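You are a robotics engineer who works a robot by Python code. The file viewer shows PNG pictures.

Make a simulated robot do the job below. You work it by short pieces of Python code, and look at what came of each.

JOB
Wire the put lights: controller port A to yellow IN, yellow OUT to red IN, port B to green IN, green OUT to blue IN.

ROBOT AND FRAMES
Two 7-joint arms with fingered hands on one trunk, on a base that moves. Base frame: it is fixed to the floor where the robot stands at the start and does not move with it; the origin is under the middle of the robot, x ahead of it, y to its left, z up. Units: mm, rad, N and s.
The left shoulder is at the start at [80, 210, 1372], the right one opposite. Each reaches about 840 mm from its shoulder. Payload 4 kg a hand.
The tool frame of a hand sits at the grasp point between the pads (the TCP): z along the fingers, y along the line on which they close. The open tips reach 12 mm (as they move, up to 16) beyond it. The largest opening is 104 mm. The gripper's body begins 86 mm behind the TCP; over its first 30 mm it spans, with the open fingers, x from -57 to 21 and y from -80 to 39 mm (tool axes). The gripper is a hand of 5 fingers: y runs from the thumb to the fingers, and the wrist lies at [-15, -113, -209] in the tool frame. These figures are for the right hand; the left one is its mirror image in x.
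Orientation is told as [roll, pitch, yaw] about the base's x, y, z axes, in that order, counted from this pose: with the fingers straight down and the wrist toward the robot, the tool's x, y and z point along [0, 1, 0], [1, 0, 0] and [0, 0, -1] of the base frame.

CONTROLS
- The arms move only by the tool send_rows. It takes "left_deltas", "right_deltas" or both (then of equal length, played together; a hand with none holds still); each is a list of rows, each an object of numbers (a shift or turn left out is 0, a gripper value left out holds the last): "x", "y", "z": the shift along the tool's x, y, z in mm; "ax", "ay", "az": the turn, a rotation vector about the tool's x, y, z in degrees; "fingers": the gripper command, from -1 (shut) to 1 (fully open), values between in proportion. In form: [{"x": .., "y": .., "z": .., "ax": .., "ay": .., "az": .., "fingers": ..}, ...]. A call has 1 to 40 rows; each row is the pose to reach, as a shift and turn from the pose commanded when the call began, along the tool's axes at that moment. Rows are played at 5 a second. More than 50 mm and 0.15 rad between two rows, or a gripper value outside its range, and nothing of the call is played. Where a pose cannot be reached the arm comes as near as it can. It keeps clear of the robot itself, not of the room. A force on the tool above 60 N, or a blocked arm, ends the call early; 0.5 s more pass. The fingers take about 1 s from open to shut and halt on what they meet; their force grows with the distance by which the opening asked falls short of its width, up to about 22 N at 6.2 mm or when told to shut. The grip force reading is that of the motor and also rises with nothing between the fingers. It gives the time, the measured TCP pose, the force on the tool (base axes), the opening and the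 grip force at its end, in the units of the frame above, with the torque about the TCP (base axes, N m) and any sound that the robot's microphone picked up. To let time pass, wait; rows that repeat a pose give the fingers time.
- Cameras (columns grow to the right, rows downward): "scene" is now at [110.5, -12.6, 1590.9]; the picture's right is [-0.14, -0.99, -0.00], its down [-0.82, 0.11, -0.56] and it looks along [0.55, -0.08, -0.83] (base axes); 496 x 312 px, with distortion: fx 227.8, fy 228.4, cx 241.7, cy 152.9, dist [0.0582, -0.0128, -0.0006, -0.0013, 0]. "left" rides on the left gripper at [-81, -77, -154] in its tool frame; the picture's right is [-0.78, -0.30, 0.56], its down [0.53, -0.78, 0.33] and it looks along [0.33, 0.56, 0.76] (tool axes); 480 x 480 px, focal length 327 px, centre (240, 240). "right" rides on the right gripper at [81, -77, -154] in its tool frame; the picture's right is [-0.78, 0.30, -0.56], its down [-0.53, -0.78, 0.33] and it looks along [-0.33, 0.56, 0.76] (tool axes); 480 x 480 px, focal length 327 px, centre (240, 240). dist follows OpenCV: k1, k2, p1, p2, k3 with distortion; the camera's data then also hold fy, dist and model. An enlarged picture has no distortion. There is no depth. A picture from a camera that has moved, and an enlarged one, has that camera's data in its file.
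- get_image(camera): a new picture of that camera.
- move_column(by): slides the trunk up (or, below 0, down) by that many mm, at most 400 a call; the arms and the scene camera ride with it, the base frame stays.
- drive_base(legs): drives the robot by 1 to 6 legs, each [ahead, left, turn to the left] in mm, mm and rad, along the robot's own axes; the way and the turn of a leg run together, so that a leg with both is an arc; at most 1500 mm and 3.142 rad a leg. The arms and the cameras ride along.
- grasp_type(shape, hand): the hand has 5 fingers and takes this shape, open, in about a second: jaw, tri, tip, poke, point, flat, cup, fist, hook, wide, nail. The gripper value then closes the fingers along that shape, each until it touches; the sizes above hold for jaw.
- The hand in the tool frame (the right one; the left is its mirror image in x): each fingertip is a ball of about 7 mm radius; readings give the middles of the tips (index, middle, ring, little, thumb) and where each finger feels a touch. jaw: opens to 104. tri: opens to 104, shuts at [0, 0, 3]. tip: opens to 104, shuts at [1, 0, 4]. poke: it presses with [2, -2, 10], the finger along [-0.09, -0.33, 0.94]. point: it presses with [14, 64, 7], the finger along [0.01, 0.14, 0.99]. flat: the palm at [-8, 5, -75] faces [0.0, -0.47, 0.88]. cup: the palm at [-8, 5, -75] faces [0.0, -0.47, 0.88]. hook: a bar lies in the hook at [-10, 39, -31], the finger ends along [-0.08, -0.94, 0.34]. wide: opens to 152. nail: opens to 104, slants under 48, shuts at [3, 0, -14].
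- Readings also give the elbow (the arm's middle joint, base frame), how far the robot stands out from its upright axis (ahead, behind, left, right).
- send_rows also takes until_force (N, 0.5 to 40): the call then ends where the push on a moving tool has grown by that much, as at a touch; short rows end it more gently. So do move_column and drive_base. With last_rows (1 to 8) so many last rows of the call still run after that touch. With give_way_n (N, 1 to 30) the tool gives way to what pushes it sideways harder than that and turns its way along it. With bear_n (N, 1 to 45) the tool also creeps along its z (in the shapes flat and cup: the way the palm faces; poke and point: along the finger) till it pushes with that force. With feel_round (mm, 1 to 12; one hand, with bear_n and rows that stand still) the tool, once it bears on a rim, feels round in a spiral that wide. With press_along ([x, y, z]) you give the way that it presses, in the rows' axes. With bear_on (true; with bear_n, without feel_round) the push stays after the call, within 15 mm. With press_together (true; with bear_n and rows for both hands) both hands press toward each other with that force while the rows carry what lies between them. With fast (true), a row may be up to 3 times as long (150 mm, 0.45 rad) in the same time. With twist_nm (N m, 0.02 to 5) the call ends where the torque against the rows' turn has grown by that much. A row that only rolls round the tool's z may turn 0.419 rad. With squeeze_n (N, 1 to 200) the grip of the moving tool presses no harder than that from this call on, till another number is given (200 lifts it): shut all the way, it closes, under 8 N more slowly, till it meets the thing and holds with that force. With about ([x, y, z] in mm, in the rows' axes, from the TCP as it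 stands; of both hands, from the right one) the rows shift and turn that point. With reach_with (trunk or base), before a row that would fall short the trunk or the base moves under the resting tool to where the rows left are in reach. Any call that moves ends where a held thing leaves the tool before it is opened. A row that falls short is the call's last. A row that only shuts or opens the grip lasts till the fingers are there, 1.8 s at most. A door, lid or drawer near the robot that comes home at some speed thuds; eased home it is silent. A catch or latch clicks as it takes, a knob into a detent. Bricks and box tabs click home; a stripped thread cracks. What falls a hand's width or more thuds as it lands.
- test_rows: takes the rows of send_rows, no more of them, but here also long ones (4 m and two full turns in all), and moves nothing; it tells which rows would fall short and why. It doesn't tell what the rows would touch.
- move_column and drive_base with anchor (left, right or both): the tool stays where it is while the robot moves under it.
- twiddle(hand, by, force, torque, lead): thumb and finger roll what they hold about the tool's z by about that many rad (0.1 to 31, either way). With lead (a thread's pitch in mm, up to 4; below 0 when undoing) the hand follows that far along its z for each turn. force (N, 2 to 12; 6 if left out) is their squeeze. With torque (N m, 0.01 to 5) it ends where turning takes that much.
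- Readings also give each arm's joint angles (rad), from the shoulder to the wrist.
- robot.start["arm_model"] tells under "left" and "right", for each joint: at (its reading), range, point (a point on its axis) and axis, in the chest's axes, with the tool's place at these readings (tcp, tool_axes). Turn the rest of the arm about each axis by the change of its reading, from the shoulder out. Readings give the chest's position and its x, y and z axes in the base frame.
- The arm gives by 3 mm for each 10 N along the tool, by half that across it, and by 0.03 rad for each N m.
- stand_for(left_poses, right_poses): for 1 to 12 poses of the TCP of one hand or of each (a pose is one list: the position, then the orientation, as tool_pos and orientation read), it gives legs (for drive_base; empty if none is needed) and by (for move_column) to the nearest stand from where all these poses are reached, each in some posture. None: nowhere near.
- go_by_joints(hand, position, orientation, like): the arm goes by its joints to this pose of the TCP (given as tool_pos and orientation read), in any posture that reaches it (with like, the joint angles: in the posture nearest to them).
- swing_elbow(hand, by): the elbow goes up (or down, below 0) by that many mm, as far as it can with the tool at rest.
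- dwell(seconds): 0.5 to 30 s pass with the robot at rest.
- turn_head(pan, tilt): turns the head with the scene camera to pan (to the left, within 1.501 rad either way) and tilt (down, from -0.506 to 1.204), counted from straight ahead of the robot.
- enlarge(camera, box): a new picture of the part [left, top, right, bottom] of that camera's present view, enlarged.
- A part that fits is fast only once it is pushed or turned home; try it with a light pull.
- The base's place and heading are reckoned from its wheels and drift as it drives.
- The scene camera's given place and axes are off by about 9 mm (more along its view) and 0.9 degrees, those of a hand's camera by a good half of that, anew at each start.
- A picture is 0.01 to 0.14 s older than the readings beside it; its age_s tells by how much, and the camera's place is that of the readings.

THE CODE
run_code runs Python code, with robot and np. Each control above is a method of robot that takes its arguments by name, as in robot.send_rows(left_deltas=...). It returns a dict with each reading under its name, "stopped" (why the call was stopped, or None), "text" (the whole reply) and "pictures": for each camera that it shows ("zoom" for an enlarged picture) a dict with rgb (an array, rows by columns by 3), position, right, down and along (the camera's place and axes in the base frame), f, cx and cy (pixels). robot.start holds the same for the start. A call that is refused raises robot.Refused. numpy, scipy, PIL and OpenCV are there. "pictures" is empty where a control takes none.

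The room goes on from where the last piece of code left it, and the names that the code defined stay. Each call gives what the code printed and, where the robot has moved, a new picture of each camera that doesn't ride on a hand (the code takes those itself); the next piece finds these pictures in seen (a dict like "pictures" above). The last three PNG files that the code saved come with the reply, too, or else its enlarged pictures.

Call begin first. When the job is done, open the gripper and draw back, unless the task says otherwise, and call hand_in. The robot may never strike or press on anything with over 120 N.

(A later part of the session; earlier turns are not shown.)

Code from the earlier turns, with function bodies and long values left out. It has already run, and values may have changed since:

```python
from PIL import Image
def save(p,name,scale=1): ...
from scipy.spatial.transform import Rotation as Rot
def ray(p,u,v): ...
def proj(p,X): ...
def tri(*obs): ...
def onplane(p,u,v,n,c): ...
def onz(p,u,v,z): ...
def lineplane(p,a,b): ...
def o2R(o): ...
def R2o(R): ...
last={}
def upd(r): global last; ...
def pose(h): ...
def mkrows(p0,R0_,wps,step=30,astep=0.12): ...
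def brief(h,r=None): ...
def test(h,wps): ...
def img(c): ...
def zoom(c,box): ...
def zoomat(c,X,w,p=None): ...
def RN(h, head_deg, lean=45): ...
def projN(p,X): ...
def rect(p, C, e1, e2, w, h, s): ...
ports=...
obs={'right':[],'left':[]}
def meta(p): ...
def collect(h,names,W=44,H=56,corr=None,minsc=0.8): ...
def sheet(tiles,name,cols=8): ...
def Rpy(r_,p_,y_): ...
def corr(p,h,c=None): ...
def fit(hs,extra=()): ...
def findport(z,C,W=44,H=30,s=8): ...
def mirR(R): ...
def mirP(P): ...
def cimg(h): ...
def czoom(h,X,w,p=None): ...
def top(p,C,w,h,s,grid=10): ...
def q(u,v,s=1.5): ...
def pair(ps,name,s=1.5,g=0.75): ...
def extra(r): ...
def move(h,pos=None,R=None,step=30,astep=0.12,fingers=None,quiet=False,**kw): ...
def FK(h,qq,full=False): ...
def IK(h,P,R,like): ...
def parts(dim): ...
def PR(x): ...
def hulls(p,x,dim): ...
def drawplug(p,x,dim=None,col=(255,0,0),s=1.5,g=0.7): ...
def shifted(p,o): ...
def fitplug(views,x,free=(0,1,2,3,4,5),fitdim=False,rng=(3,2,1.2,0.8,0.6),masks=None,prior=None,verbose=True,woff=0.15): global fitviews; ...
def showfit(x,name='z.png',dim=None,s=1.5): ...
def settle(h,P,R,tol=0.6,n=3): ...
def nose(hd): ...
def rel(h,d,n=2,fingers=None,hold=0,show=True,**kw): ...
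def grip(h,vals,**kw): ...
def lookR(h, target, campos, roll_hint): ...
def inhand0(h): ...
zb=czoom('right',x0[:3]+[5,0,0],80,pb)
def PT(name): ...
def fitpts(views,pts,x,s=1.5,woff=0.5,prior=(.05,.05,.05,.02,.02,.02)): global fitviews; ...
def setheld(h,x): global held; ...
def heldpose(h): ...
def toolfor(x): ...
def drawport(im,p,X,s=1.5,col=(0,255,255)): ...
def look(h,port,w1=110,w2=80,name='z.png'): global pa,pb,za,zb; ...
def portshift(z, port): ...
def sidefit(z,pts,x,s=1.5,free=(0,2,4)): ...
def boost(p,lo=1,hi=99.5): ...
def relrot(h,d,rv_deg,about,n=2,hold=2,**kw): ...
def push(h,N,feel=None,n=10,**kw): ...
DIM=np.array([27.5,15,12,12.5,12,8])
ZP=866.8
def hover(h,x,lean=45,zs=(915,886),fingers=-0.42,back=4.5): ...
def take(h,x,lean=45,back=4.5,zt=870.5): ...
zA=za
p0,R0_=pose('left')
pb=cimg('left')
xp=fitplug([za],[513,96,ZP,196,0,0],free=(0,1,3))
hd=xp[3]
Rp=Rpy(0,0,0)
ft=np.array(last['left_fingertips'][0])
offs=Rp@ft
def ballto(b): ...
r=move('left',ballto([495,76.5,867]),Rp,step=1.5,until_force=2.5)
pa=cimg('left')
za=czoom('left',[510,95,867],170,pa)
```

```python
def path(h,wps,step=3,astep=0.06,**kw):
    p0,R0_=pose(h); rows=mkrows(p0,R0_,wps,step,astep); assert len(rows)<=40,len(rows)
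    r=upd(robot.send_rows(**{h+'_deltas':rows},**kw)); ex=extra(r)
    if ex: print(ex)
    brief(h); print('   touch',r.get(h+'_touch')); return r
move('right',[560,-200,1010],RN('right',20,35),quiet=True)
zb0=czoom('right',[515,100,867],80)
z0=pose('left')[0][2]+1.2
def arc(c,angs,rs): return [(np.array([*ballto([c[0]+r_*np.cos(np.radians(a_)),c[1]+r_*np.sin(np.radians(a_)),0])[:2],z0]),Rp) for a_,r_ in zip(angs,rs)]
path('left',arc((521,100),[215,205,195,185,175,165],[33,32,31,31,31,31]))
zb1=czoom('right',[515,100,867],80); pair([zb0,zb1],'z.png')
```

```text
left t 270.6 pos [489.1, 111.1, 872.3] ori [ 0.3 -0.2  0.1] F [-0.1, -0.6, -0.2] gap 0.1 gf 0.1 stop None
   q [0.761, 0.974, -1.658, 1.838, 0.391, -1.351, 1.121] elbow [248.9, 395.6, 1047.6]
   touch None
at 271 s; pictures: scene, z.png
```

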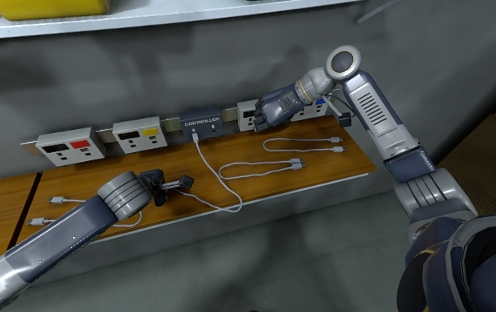

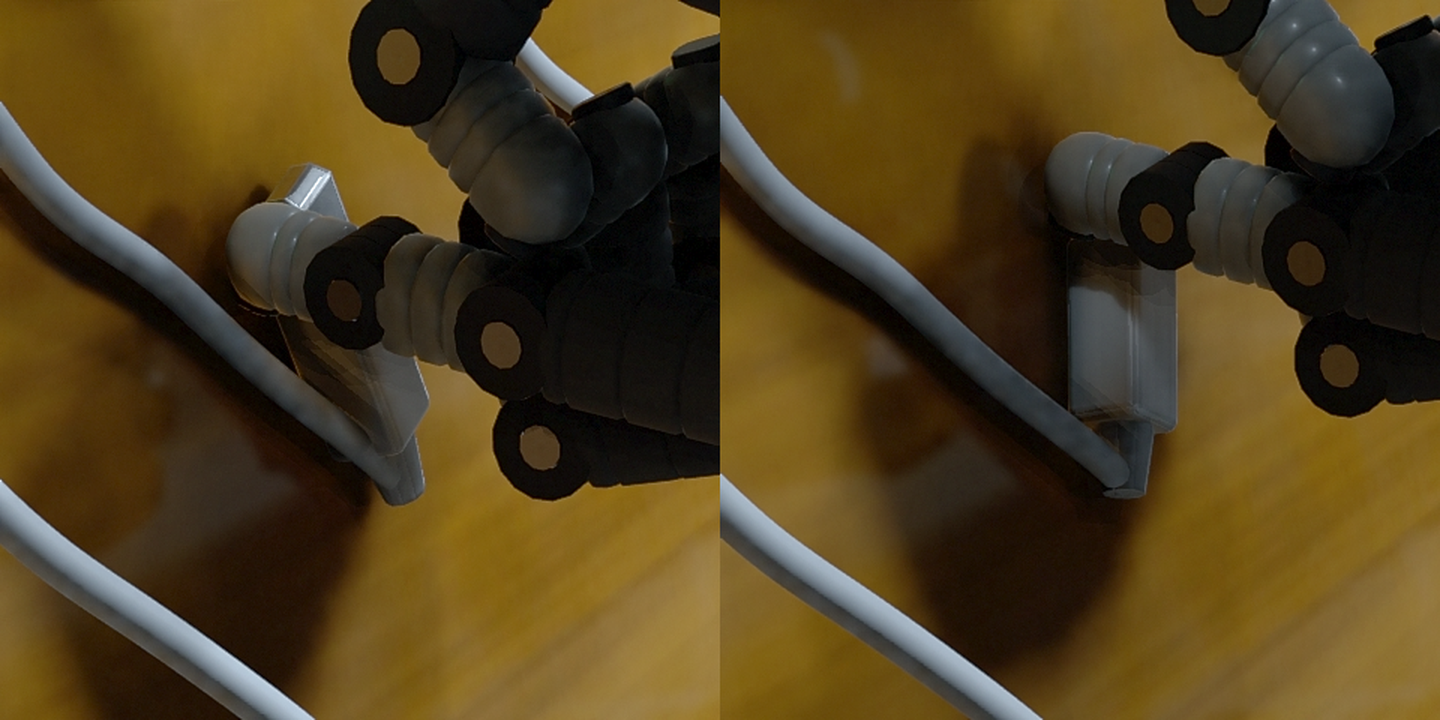

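```python
xp=fitpts([zb1],[dict(rul=(418,412),rdl=(352,412),rur=(455,428),b=(405,492),fdl=(352,245))],[515,112,ZP,150,0,0],prior=(.01,.01,5,.001,5,5))
xp=fitplug([zb1],xp,free=(0,1,3),rng=(1.5,1,0.7)); showfit(xp)
print('joint',xp[:3]-20*nose(xp[3]),'ball',pose('left')[0]+offs)
```

```text
plug [515.5 115.1 866.8 154.2   0.    0. ] off [-0. -0.] res [-0.5 -0.3  0.3  1.1  0.1  0.4  0.1 -0.6 -0.1 -0.1]
plug [515.3 116.  866.8 152.8   0.    0. ] n 50 med 0.06 off [0. 0.] 
joint [533.1 106.9 866.8] ball [489.4 108.  870.2]
at 271 s; pictures: z.png
```

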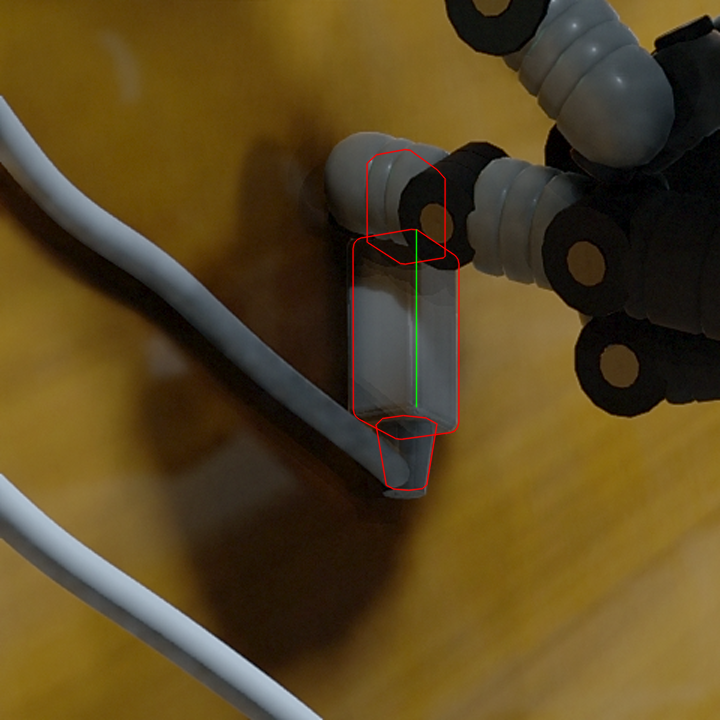

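```python
path('left',arc((533,107),[175,165,155,145,135,125,115,105,95],[42,41,41,41,41,41,41,41,41]),step=2.5)
p0,R0_=pose('left')
move('left',p0+[-4,0,0],R0_,step=2,quiet=True)
move('left',p0+[-4,0,35],R0_,step=8,quiet=True)
move('left',[545,170,960],Rpy(0,0,-10),quiet=True)
upd(robot.grasp_type(shape='tip',hand='left')); upd(robot.dwell(seconds=1))
pb=cimg('left'); za=czoom('left',[535,120,867],150,pb)
Image.fromarray(top(za,[535,120,872],130,110,7,10)).save('t.png')
```

```text
left t 276.0 pos [531.0, 151.2, 873.0] ori [-0.3  0.   0.1] F [0.9, -0.6, 0.7] gap 0.1 gf 0.0 stop None
   q [0.822, 1.03, -1.611, 1.719, 0.504, -1.22, 0.984] elbow [242.4, 410.4, 1060.0]
   touch None
at 283 s; pictures: scene, t.png
```

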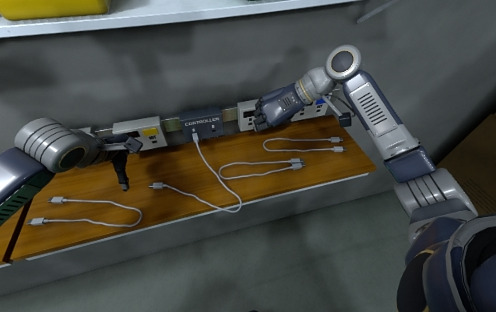

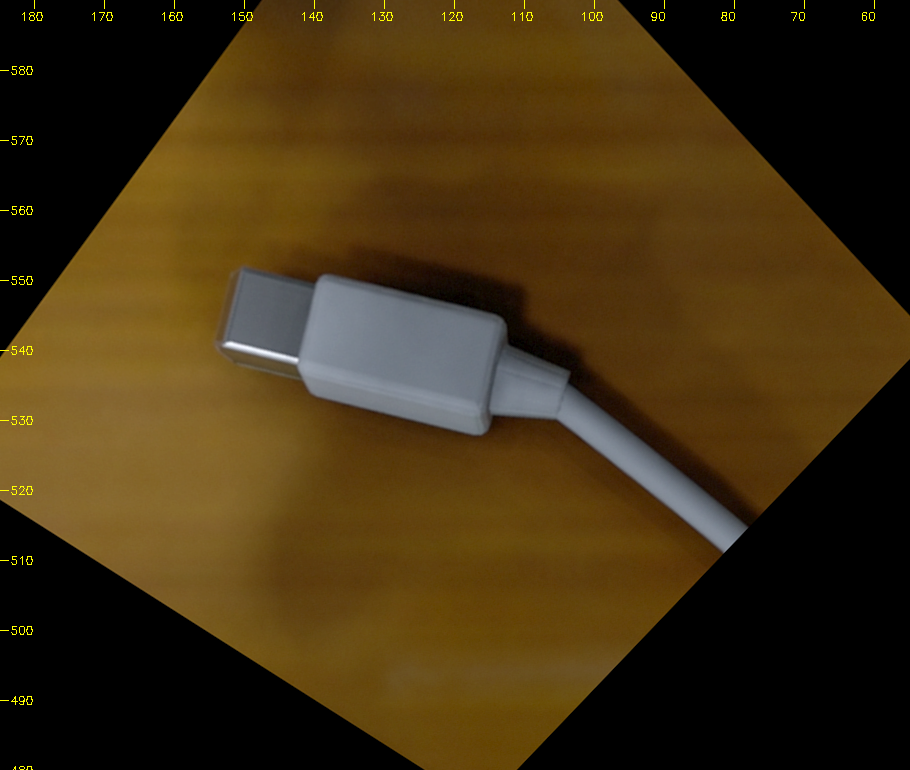

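```python
xp=fitplug([za],[540.5,127.5,ZP,77,0,0],free=(0,1,3))
move('right',[560,-260,1010],RN('right',20,40),quiet=True)
x2=hover('left',xp)
```

```text
plug [540.5 127.2 866.8  76.1   0.    0. ] n 98 med 0.15 off [0. 0.] 
left t 290.1 pos [539.9, 122.9, 886.4] ori [ 45.3   0.1 -14. ] F [0.4, -0.2, -0.2] gap 26.4 gf 0.1 stop None
   q [0.271, 1.248, -1.854, 1.534, 0.33, -1.648, 0.937] elbow [350.6, 303.8, 1123.5]
plug [541.6 127.1 866.8  76.3   0.    0. ] n 58 med 0.12 off [0. 0.]
at 290 s; pictures: scene, z.png
```

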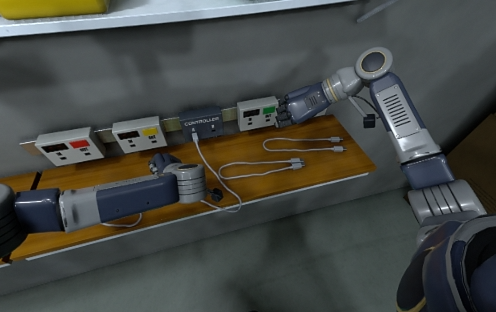

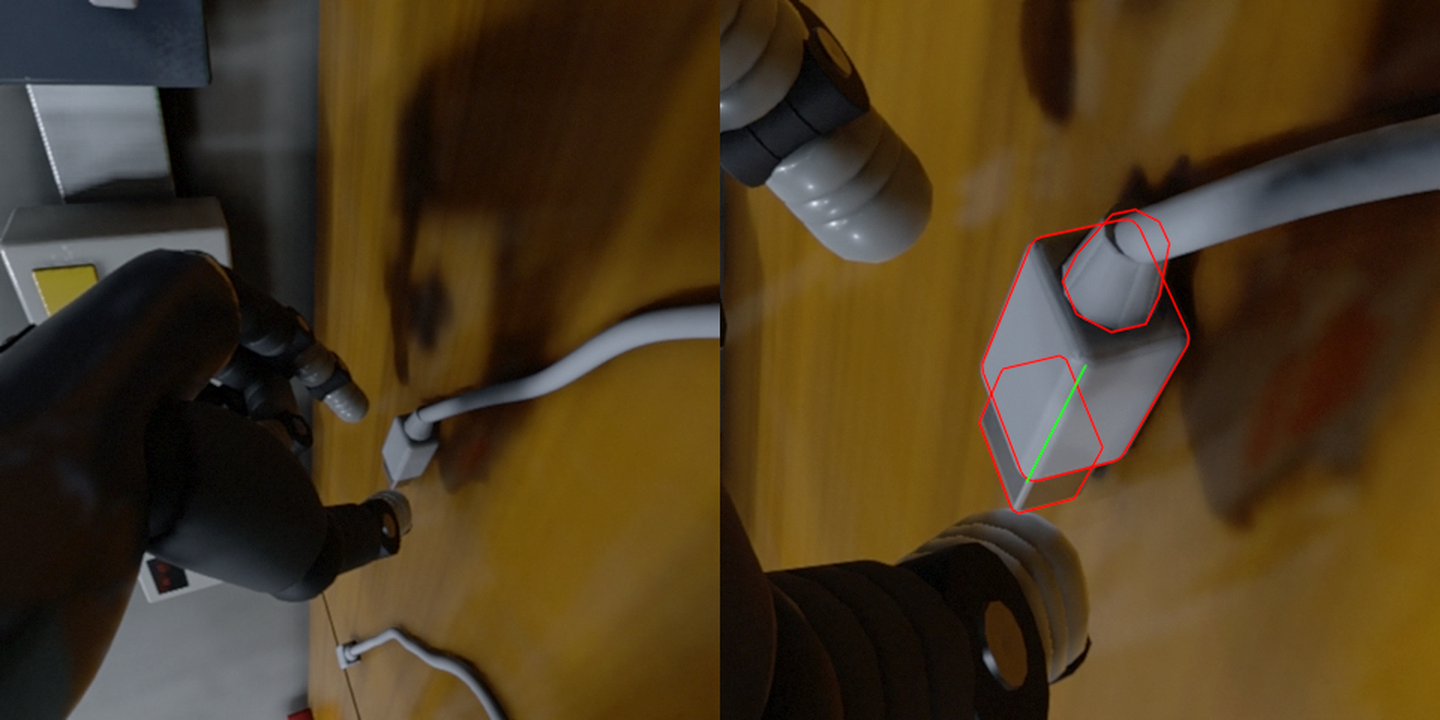

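```python
def take(h,x,lean=45,back=4.5,zt=870.3):
    Rg=RN(h,x[3],lean); G=np.array([x[0],x[1],0])-back*nose(x[3])
    settle(h,G+[0,0,879],Rg,tol=1.0,n=1)
    r=move(h,G+[0,0,zt],Rg,step=1.5,until_force=4,quiet=True); print('z',pose(h)[0],r.get(h+'_touch'))
    if r.get(h+'_touch'): rel(h,[0,0,0.8],n=1,hold=1,show=False)
    grip(h,[-0.55,-0.6,-0.65,-0.7,-0.76,-0.85,-1,-1,-1],squeeze_n=200)
def elbow(h,z=1050):
    dz=z-last[h+'_elbow'][2]
    if abs(dz)>15:
        r=upd(robot.swing_elbow(hand=h,by=float(dz))); ex=extra(r)
        if ex: print(ex)
take('left',x2)
p0,R0_=pose('left')
move('left',p0+[0,3,30],R0_,step=6,quiet=True)
move('left',[565,155,930],RN('left',40,45),step=8,astep=0.08); elbow('left')
move('left',[585,173,945],RN('left',0,45),step=8,astep=0.08); elbow('left'); brief('left')
move('right',[585,-110,1005],RN('right',20,48)); upd(robot.dwell(seconds=0.5))
x0=inhand0('left'); x0[:3]+=[0.5,0,-1]; setheld('left',x0)
look('left','yi',w1=90)
```

```text
left t 290.8 pos [540.2, 123.7, 878.3] ori [ 45.2  -0.2 -13.5] F [0.6, -0.2, -0.3] gap 26.4 gf 0.0 stop None
   q [0.265, 1.232, -1.862, 1.518, 0.312, -1.644, 0.955] elbow [352.6, 299.2, 1116.3]
z [538.3 122.3 871.7] [[-3.1, 24.2, 13.4], None, None, None, [-3.4, -27.6, 11.7]]
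left t 295.7 pos [540.0, 122.2, 872.6] ori [ 44.8  -0.2 -13.5] F [0.0, 0.4, 0.2] gap 16.0 gf 22.2 stop None
   q [0.265, 1.216, -1.866, 1.506, 0.304, -1.632, 0.962] elbow [349.5, 301.8, 1113.1]
   tips [-1.7, 11.4, 2.8] [-0.5, -13.7, 1.9] touch [[-1.2, 7.2, 1.8], None, None, None, [-0.2, -7.9, 2.8]] mean [-0.01, -0.12, 0.03]
left t 299.8 pos [565.6, 155.4, 930.6] ori [ 45.    0.3 -49.8] F [-0.2, 0.4, 0.1] gap 15.9 gf 22.3 stop None
   q [0.716, 1.478, -1.984, 1.829, 0.283, -0.948, 0.585] elbow [292.1, 420.3, 1195.2]
left t 304.3 pos [585.9, 171.9, 943.9] ori [ 45.1  -0.4 -90. ] F [-0.7, 0.8, -0.8] gap 16.1 gf 21.9 stop None
   q [0.984, 0.84, -1.218, 1.6, 1.269, -0.972, -1.559] elbow [185.4, 402.4, 1008.5]
left t 305.2 pos [584.5, 171.3, 944.4] ori [ 45.2  -0.2 -90.5] F [0.8, -0.1, -0.1] gap 16.1 gf 22.7 stop None
   q [1.04, 1.009, -1.426, 1.599, 1.412, -0.801, -1.518] elbow [189.9, 435.3, 1051.2]
right t 307.0 pos [585.9, -109.4, 1008.1] ori [-48.   0. 110.] F [-0.5, 0.4, -0.4] gap 36.9 gf 0.1 stop None
   q [0.737, 0.925, -0.963, 1.501, 1.47, -1.223, -1.805] elbow [239.9, -379.3, 1024.6]
held [589.7 171.6 940.5  -0.5   0.2  -0.2]
at 308 s; pictures: scene, z.png
```

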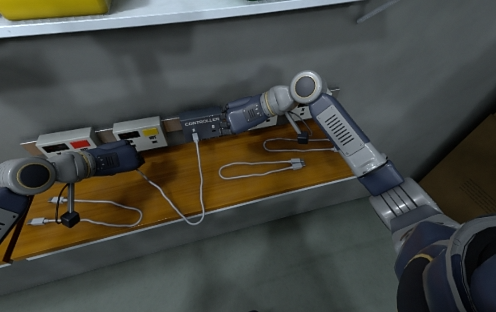

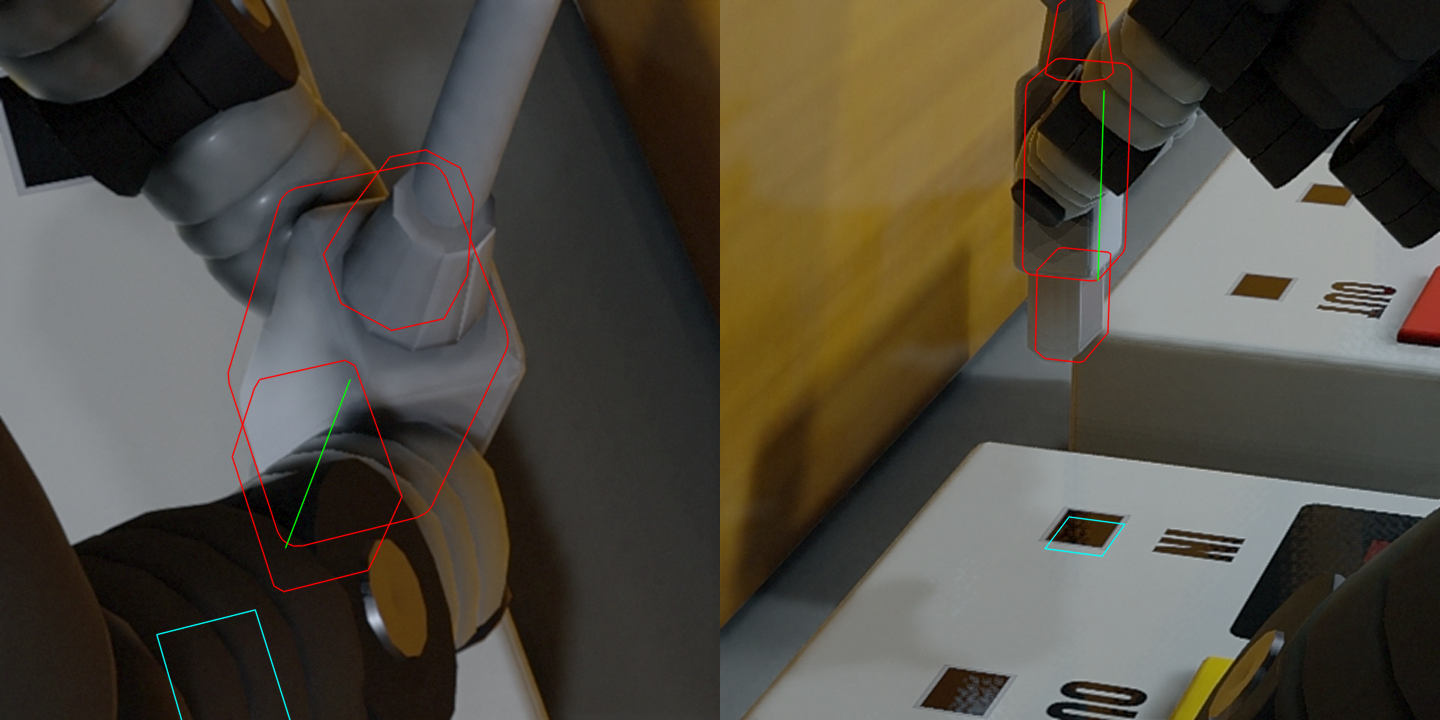

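```python
zs=portshift(zb,'yi')
x=fitpts([za,zs],[dict(rur=(303,215),rdl=(522,372),b=(445,212),fur=(243,405)),dict(fdr=(297,270),fur=(372,277),ful=(402,243),rdr=(297,85),tdr=(310,348),tur=(360,353),tul=(385,325))],x0)
showfit(x,'z2.png')
setheld('left',x)
def approach(h,port,gap=4):
    P_,R_=toolfor([*(ports[port]-[26.2+gap,0,0]),0,0,0])
    move(h,P_-[6,0,0],R_,step=8,quiet=True); settle(h,P_,R_,n=2)
    look(h,port,w1=90,w2=60)
approach('left','yi')
```

```text
port score 0.97 shift [ 0.  -3.   0.9]
plug [590.9 173.1 939.5   1.4   1.5   2.2] off [ 0.2 -0.3  0.4 -0. ] res [ 0.2  0.1 -0.2 -0.2 -0.2  0.1  0.2 -0.1  0.3 -0.1 -0.4 -0.2 -0.5  0.4 -0.   0.2  0.5 -0.2  0.2 -0.2 -0.   0.1]
left t 310.0 pos [610.1, 172.5, 947.5] ori [ 43.4  -2.3 -91.8] F [-0.4, -0.2, 0.5] gap 15.4 gf 21.8 stop None
   q [0.958, 1.049, -1.367, 1.464, 1.55, -0.834, -1.614] elbow [213.6, 431.7, 1058.7]
held [616.2 173.7 942.2   0.   -0.4   0.2]
at 310 s; pictures: scene, z2.png, z.png
```

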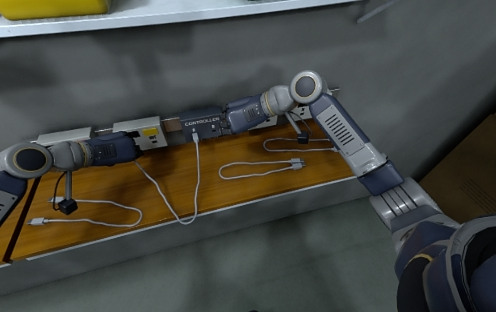

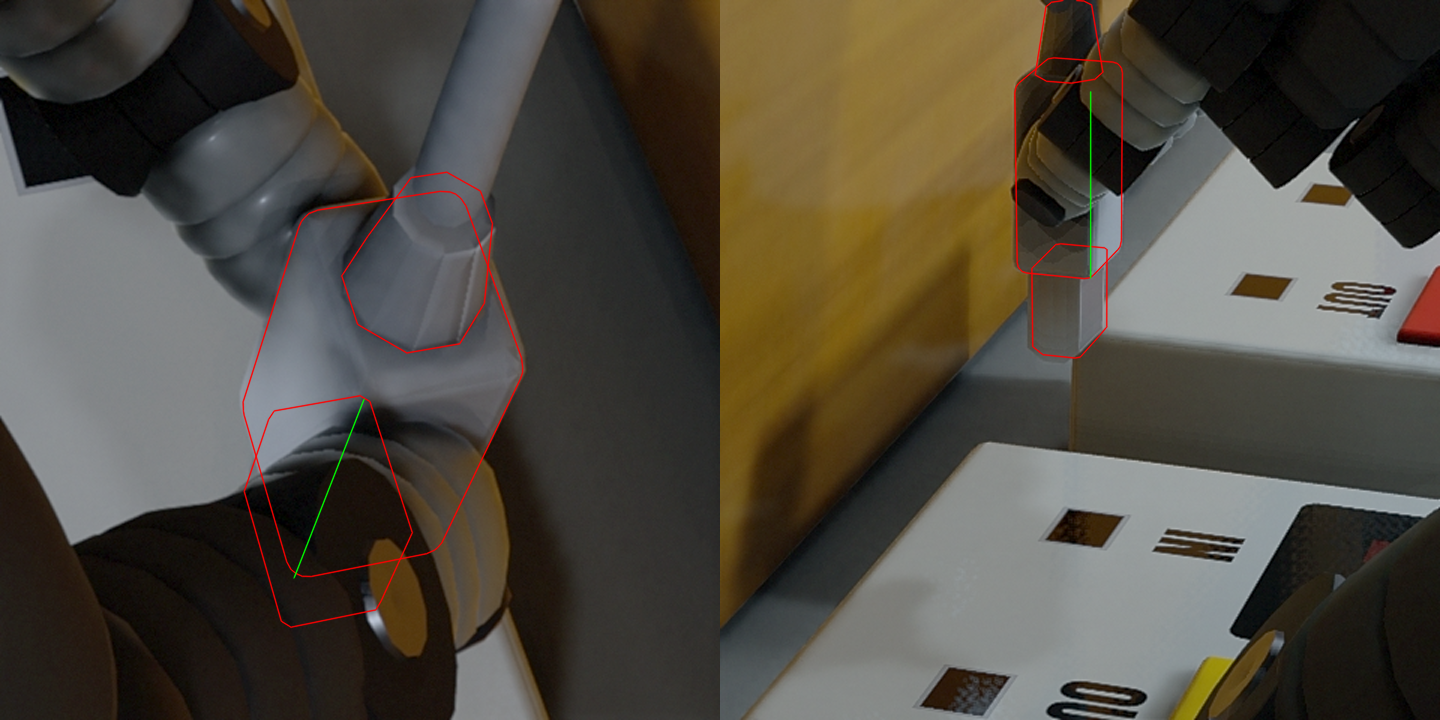

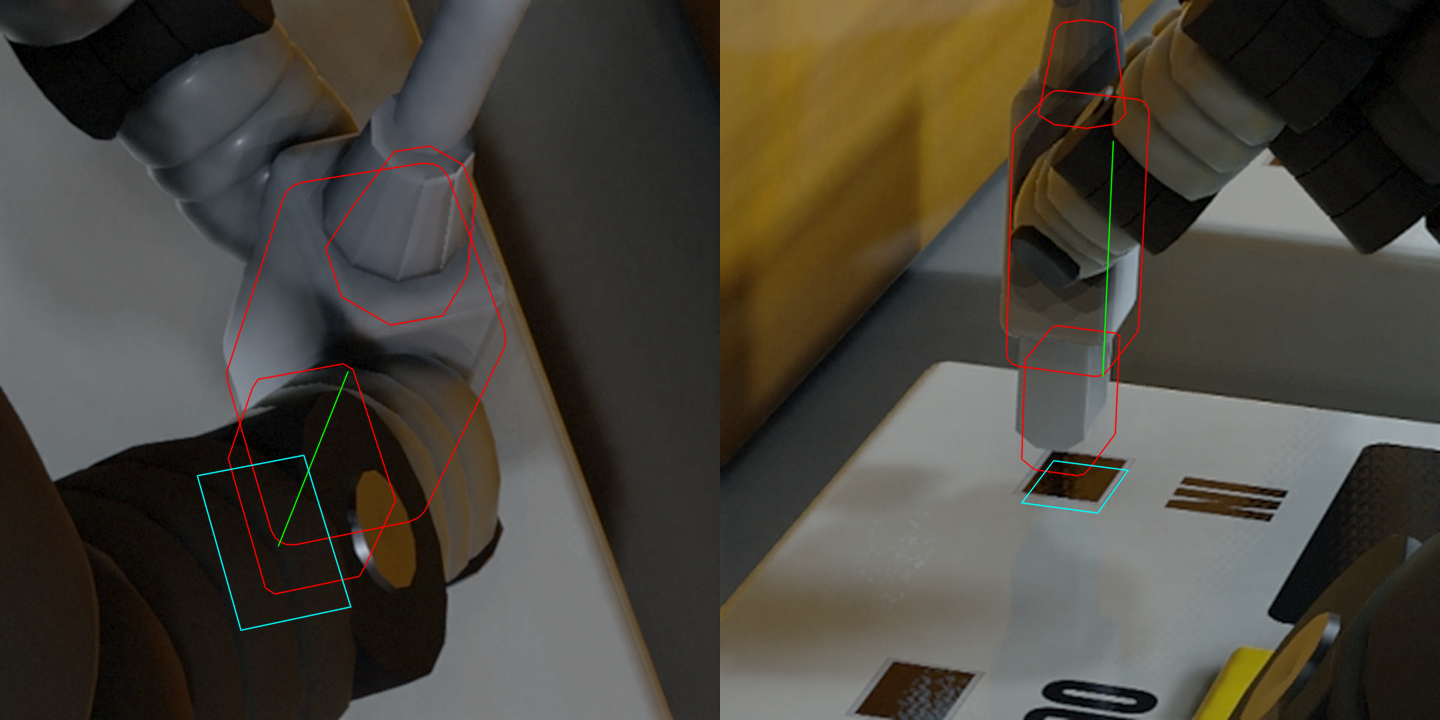

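```python
_look=look
def look(h,port,**kw):
    upd(robot.dwell(seconds=0.5)); _look(h,port,**kw)
    p=img(h); p0,R0_=pose(h); print('cam in tool',R0_.T@(p['position']-p0))
look('left','yi',w1=90,w2=60); brief('left'); print(last['left_fingertips'],last.get('left_touch'))
```

```text
held [616.3 173.9 942.1   0.1  -0.4   0.2]
cam in tool [ -82.2  -77.4 -154.2]
left t 310.5 pos [610.2, 172.7, 947.4] ori [ 43.4  -2.3 -91.8] F [-0.5, 0.4, 1.0] gap 15.4 gf 22.0 stop None
   q [0.958, 1.049, -1.367, 1.464, 1.55, -0.834, -1.614] elbow [213.6, 431.7, 1058.7]
[[-1.7, 11.4, 2.8], [8.7, -2.0, -58.9], [25.4, -3.5, -65.0], [36.6, -5.4, -71.5], [-2.6, -12.6, 2.5]] [[-1.1, 8.0, 2.2], None, None, None, [-0.9, -6.7, 1.1]]
at 311 s; pictures: scene, z.png
```

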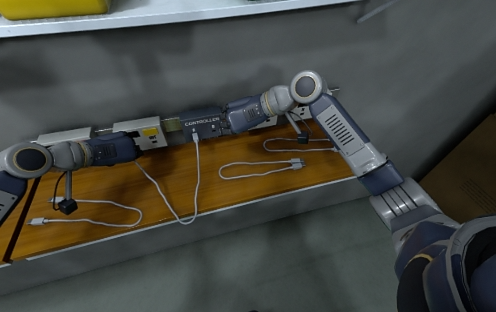

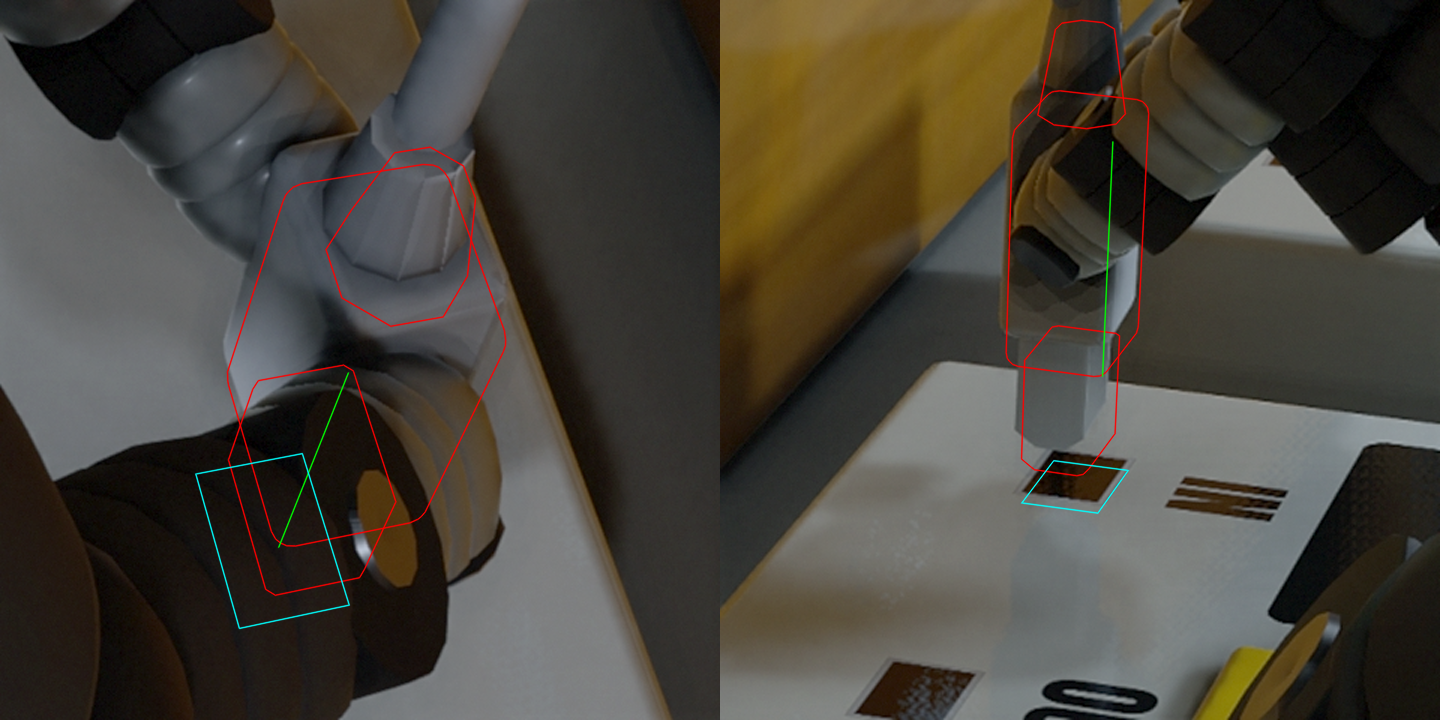

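```python
MOUNT={}
for h in ('left','right'):
    O=[o for o in obs[h] if 'tp' in o]
    ps=np.array([o['tR'].T@(o['cam']['position']-o['tp']) for o in O])
    Rs=Rot.from_matrix([o['tR'].T@np.array([o['cam']['right'],o['cam']['down'],o['cam']['along']]).T for o in O])
    m=Rs.mean(); print(h,ps.mean(0),ps.std(0),np.degrees((m.inv()*Rs).as_rotvec()).std(0).round(2).tolist(),m.as_matrix().T.round(3).tolist())
    MOUNT[h]=(ps.mean(0),m.as_matrix())
# nominal mount: looks along given axis from given place
print({k:v for k,v in za.items() if k in('f','cx','cy')})
```

```text
left [ -81.1  -76.6 -154.1] [0.6 0.8 0.5] [0.09, 0.07, 0.09] [[-0.776, -0.296, 0.557], [0.535, -0.777, 0.332], [0.335, 0.555, 0.761]]
right [  81.2  -76.6 -154.5] [1.  0.5 0.5] [0.07, 0.07, 0.07] [[-0.776, 0.296, -0.557], [-0.535, -0.777, 0.332], [-0.335, 0.556, 0.761]]
{'f': 1744.1, 'cx': 186.7, 'cy': -117.3}
at 311 s; pictures: none, as the robot has not moved
```

```python
def rigid(p,h):
    p0,R0_=pose(h); q_=dict(p); q_['position']=p0+R0_@MOUNT[h][0]; q_['right'],q_['down'],q_['along']=(R0_@MOUNT[h][1]).T
    return corr(q_,h)
def look(h,port,w1=90,w2=60,name='z.png'):
    global za,zb,pa,pb
    upd(robot.dwell(seconds=0.5))
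    o='right' if h=='left' else 'left'; x=heldpose(h); X=ports[port]
    pa=rigid(img(h),h); za=rigid(zoomat(h,x[:3],w1,pa),h); pb=cimg(o); zb=czoom(o,x[:3]*0.6+X*0.4,w2,pb)
    Xf,sc,im=findport(zb,X,30,24)
    if sc>0.8: zb['position']=zb['position']+X-Xf
    print('held',x,'port score %.2f'%sc,X-Xf)
    Image.fromarray(np.hstack([drawport(drawplug(z,x),z,X) for z in (za,zb)])).save(name)
def tipof(x): return x[:3]+PR(x)@[DIM[0]/2+DIM[3],0,0]
zr=dict(za); p0,R0_=pose('left'); zr=rigid(zr,'left'); zs=portshift(zb,'yi')
x=fitpts([zr,zs],[dict(rur=(280,158),rdl=(505,298),b=(428,135),fur=(226,345)),dict(fdr=(284,330),fur=(377,338),ful=(416,296),rdr=(295,100),tdr=(298,430),tur=(362,438),tul=(388,402))],heldpose('left'))
showfit(x); print('tip',tipof(x),'port',ports['yi'])
```

```text
port score 0.96 shift [ 0.  -2.9  0.9]
plug [613.2 172.3 942.9   0.8  -0.9  -1.2] off [ 0.6 -0.3  0.7  0.1] res [ 0.4 -0.5 -0.  -0.  -0.4  0.5  0.2 -0.1  0.2  0.   0.2  0.5 -0.8  0.3 -0.1 -0.1  0.2 -0.2  0.1 -0.1 -0.  -0.3]
tip [639.5 172.6 942.5] port [646.  173.7 943. ]
at 311 s; pictures: z.png
```

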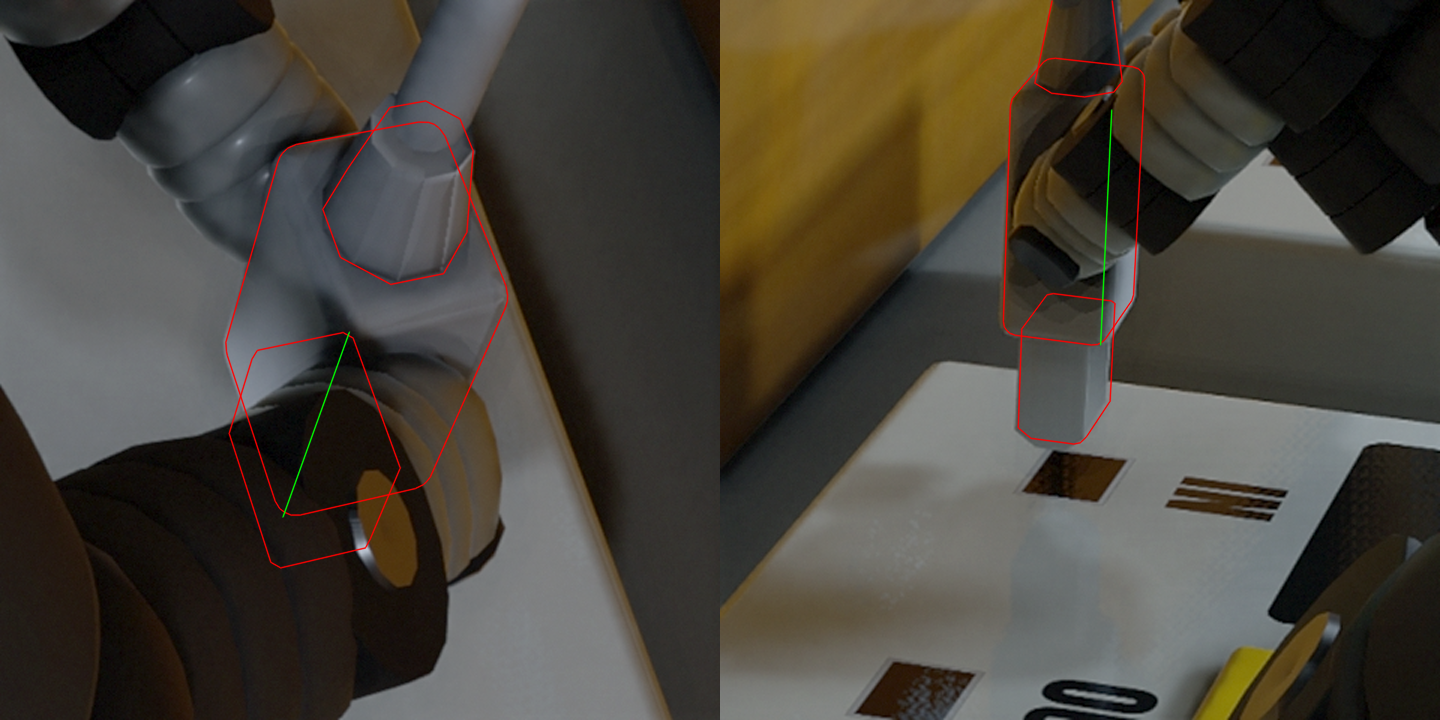

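```python
setheld('left',x)
rel('left',[3,0.9,0.6],hold=1,show=False)
r=rel('left',[7,0,0],n=7,until_force=4)
look('left','yi',name='z1.png')
push('left',14,feel=2.5)
look('left','yi')
```

```text
left t 313.1 pos [618.3, 173.2, 950.1] ori [ 43.3  -2.3 -91.8] F [-2.3, 0.1, -0.4] gap 15.5 gf 22.3 stop None
   q [0.927, 1.059, -1.346, 1.421, 1.567, -0.841, -1.634] elbow [221.3, 428.3, 1063.4]
   tips [-1.7, 11.4, 2.8] [-1.4, -12.1, 1.6] touch [[-1.4, 7.3, 2.3], None, None, None, [-1.3, -7.0, 2.2]] mean None
held [621.3 172.9 945.6   0.8  -1.   -1.2] port score 0.57 [0.  1.1 1.9]
['the left tool went since the first touch: [4.8, 1.2, -0.1]', 'stopped in row 10 (left hand): it sank and bears again, or is held from two sides; the commanded pose is now the measured one']
left t 321.1 pos [624.8, 175.4, 949.0] ori [ 41.9  -1.9 -93.6] F [-4.0, -0.1, -1.9] gap 14.2 gf 21.7 stop stopped in row 10 (left hand): it sank and bears again, or is held from two sides; the commanded pose is now the measured one
   q [0.885, 1.073, -1.306, 1.354, 1.611, -0.902, -1.688] elbow [228.0, 424.8, 1066.5]
   tips [-1.7, 11.4, 2.8] [-1.4, -12.1, 1.6] touch [[-0.5, 7.5, 2.7], None, None, None, [-0.8, -6.3, 1.8]] mean [-6.59, 0.44, -0.71]
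held [627.7 174.9 944.5  -1.1  -2.3  -0.9] port score 0.58 [ 0.  -0.1  1.5]
at 322 s; pictures: scene, z1.png, z.png
```

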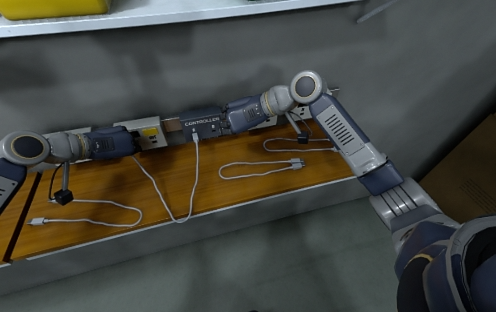

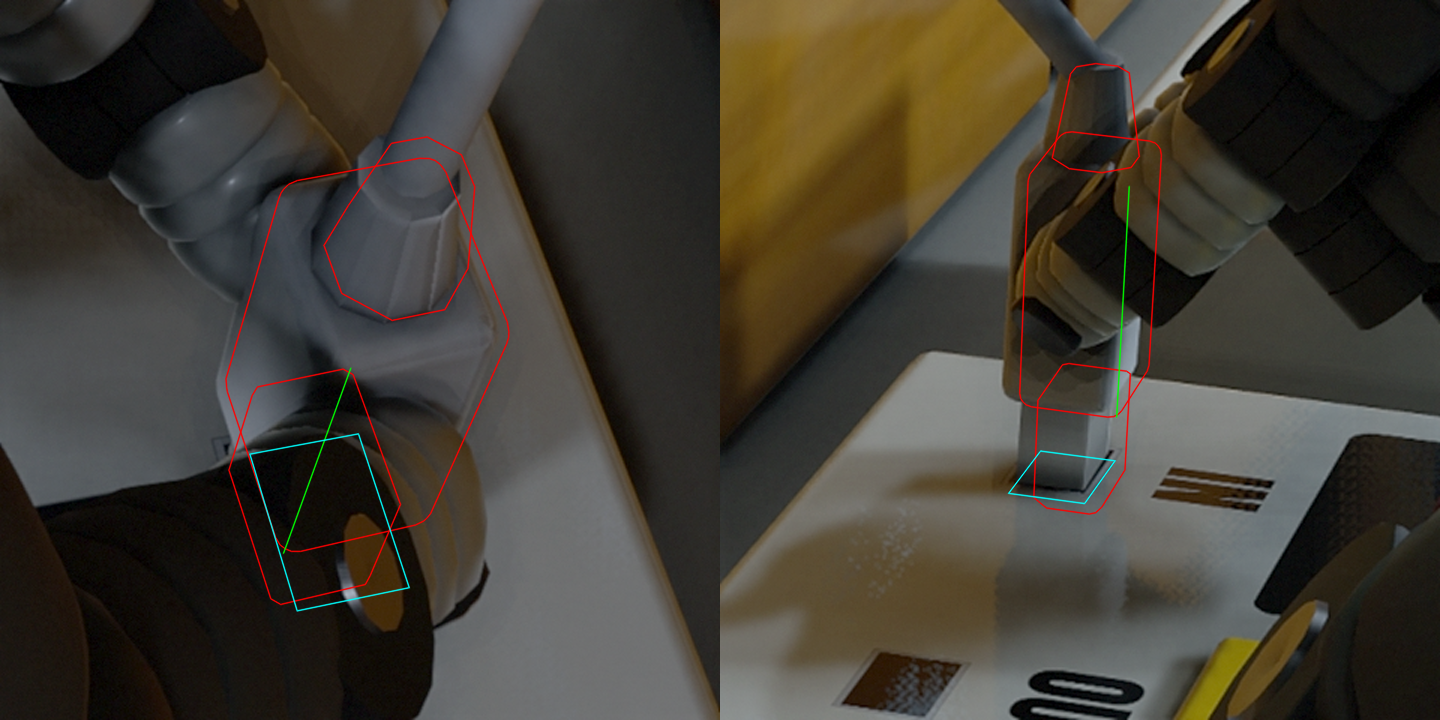

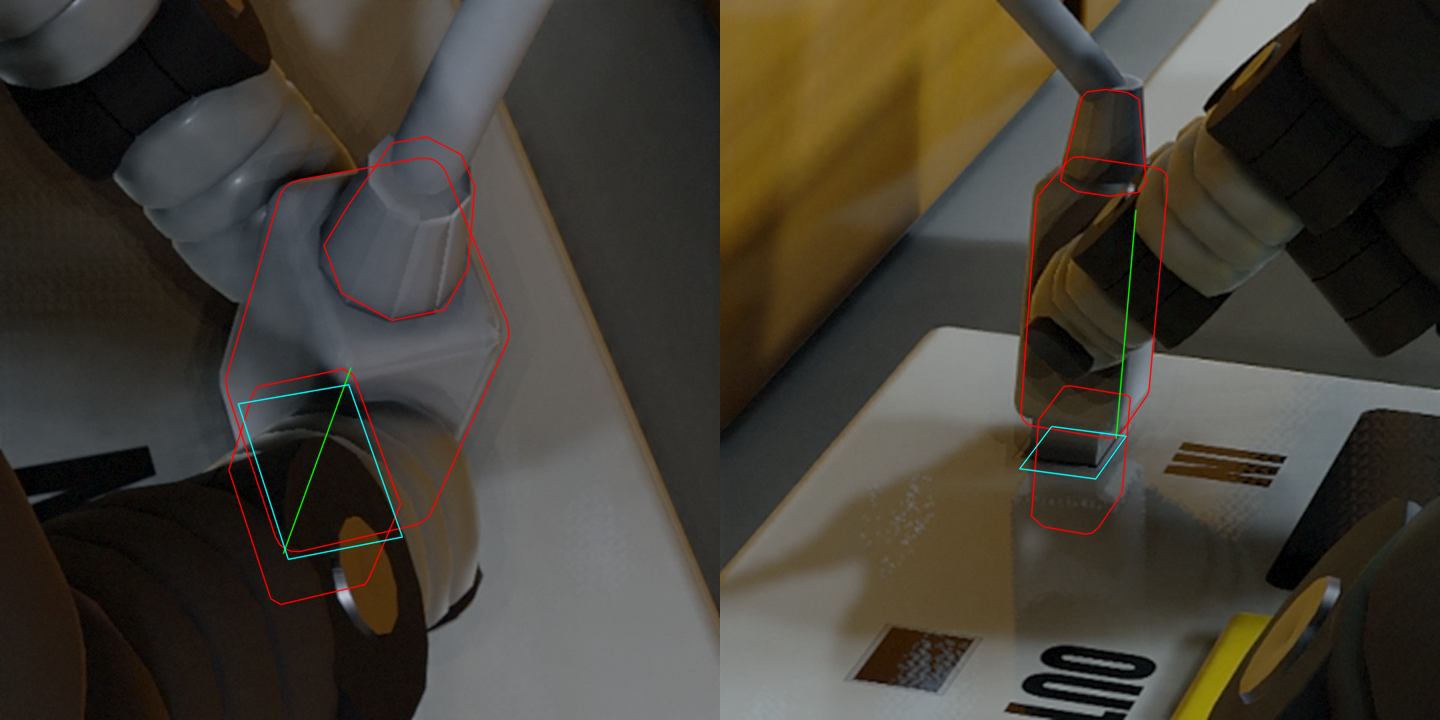

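```python
relrot('left',[0,0,0],[0.8,-2.3,1.1],ports['yi'],hold=1)
push('left',16,n=15)
look('left','yi')
```

```text
left t 322.3 pos [624.5, 174.8, 950.2] ori [ 44.3  -1.3 -92.7] F [-3.8, 1.9, 0.0] gap 14.0 gf 22.3 stop None
   q [0.906, 1.054, -1.323, 1.398, 1.557, -0.853, -1.669] elbow [221.4, 422.6, 1059.4]
   mean None
['heard: snap']
left t 325.5 pos [630.4, 173.6, 950.8] ori [ 43.8  -1.1 -93. ] F [-15.5, 1.9, -1.5] gap 14.1 gf 21.8 stop None
   q [0.874, 1.063, -1.306, 1.356, 1.571, -0.864, -1.684] elbow [232.4, 419.8, 1061.1]
   tips [-1.7, 11.4, 2.8] [-1.7, -13.6, 2.0] touch [[-1.6, 6.8, 2.4], None, None, None, [-0.9, -7.7, 1.4]] mean [-12.6, 1.71, -0.39]
held [633.4 173.2 946.4  -0.4  -0.4  -0.1] port score 0.57 [0. 4. 1.]
at 326 s; pictures: scene, z.png
```

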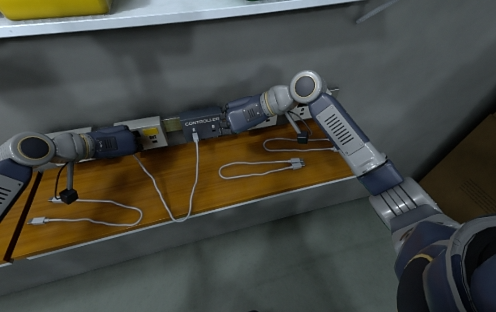

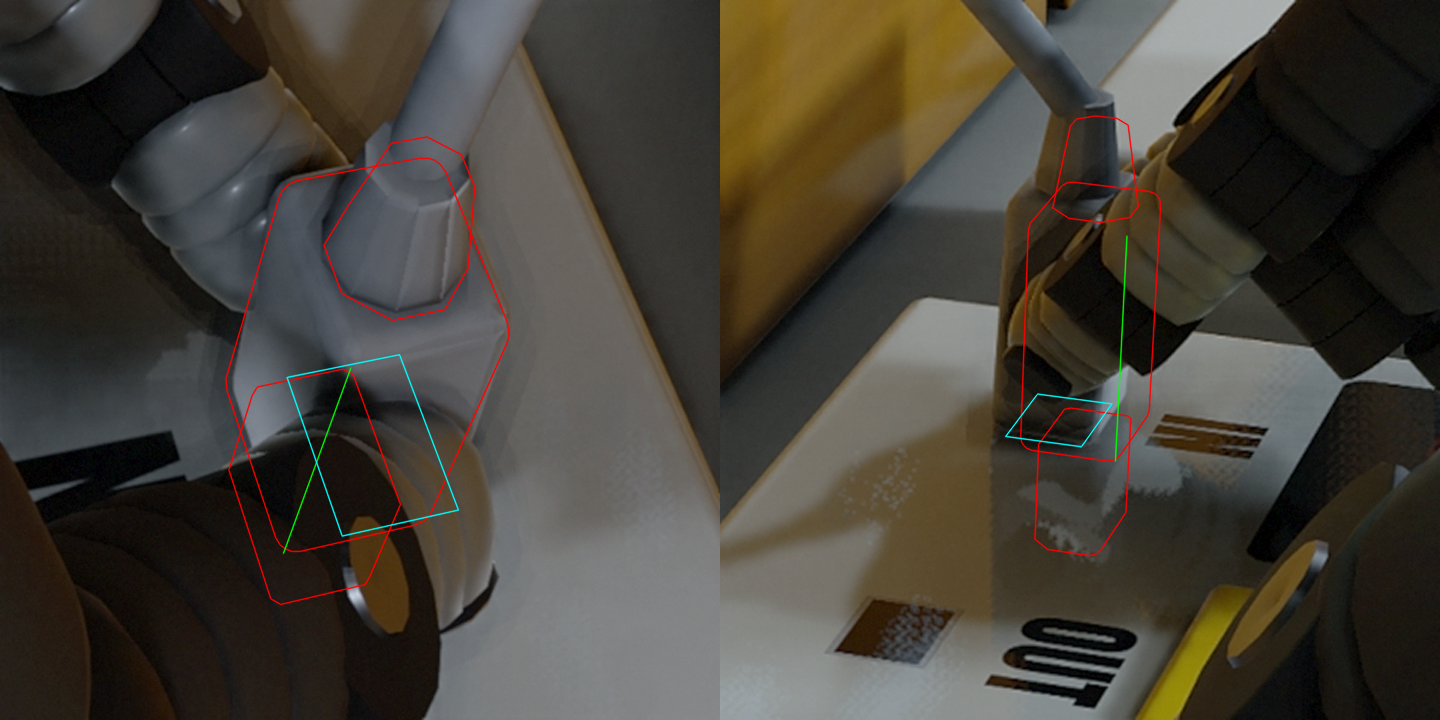

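```python
def pulltest(h,N=2.5):
    x0=pose(h)[0][0]; tot=0
    for i in range(12):
        F=last[h+'_ft_force'][0] if i==0 else Fm
        d=float(np.clip((N+0.5-F)*0.33,0.7,3)); tot+=d
        r=rel(h,[-d,0,0],n=1,hold=3,show=False); Fm=(r.get(h+'_mean force') or r[h+'_ft_force'])[0]
        print('  back %.1f x %.1f F %.1f'%(tot,pose(h)[0][0],Fm))
        if Fm>N or x0-pose(h)[0][0]>6: break
    ok=Fm>N
    r=rel(h,[2.5,0,0],n=1,hold=2,show=False); print('holds' if ok else 'NOT HOLDING',r.get(h+'_mean force'),pose(h)[0]); return ok
def release(h,f=-0.42):
    grip(h,[-0.7,-0.6,-0.5,f,f]); p0,R0_=pose(h)
    move(h,p0+[-22,0,35],step=8,quiet=True)
if pulltest('left'):
    release('left')
    move('left',[560,260,1005],RN('left',30,25),quiet=True)
    move('left',[545,440,970],Rpy(0,0,-10)); upd(robot.dwell(seconds=0.5))
    pa=cimg('left'); za=czoom('left',[540,410,867],200,pa); pb=cimg('right'); zb=czoom('right',[630,130,940],120,pb)
    Image.fromarray(top(za,[540,410,872],130,130,6,10)).save('t.png'); pair([pa,zb],'z.png')
```

```text
back 3.0 x 629.9 F -11.7
  back 6.0 x 630.1 F -7.5
  back 9.0 x 626.8 F -2.1
  back 10.7 x 626.3 F 0.2
  back 11.6 x 626.6 F 2.9
holds [-0.88, 0.02, -1.78] [627.1 174.1 948.7]
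left t 333.3 pos [628.4, 173.2, 948.8] ori [ 44.3  -1.1 -92.6] F [-0.3, 0.8, 0.6] gap 27.9 gf 0.0 stop None
   q [0.895, 1.049, -1.309, 1.386, 1.552, -0.859, -1.676] elbow [227.5, 423.7, 1057.0]
   tips [-0.1, 22.0, 3.9] [-0.2, -24.1, 2.5] touch None mean [-0.51, -0.02, 0.04]
left t 339.4 pos [545.6, 441.1, 973.4] ori [ -0.1  -0.1 -10.1] F [-0.5, -0.4, 0.2] gap 27.9 gf 0.1 stop None
   q [1.279, 1.227, -1.239, 1.354, 1.292, -1.166, -0.223] elbow [142.4, 483.4, 1107.0]
at 340 s; pictures: scene, t.png, z.png
```

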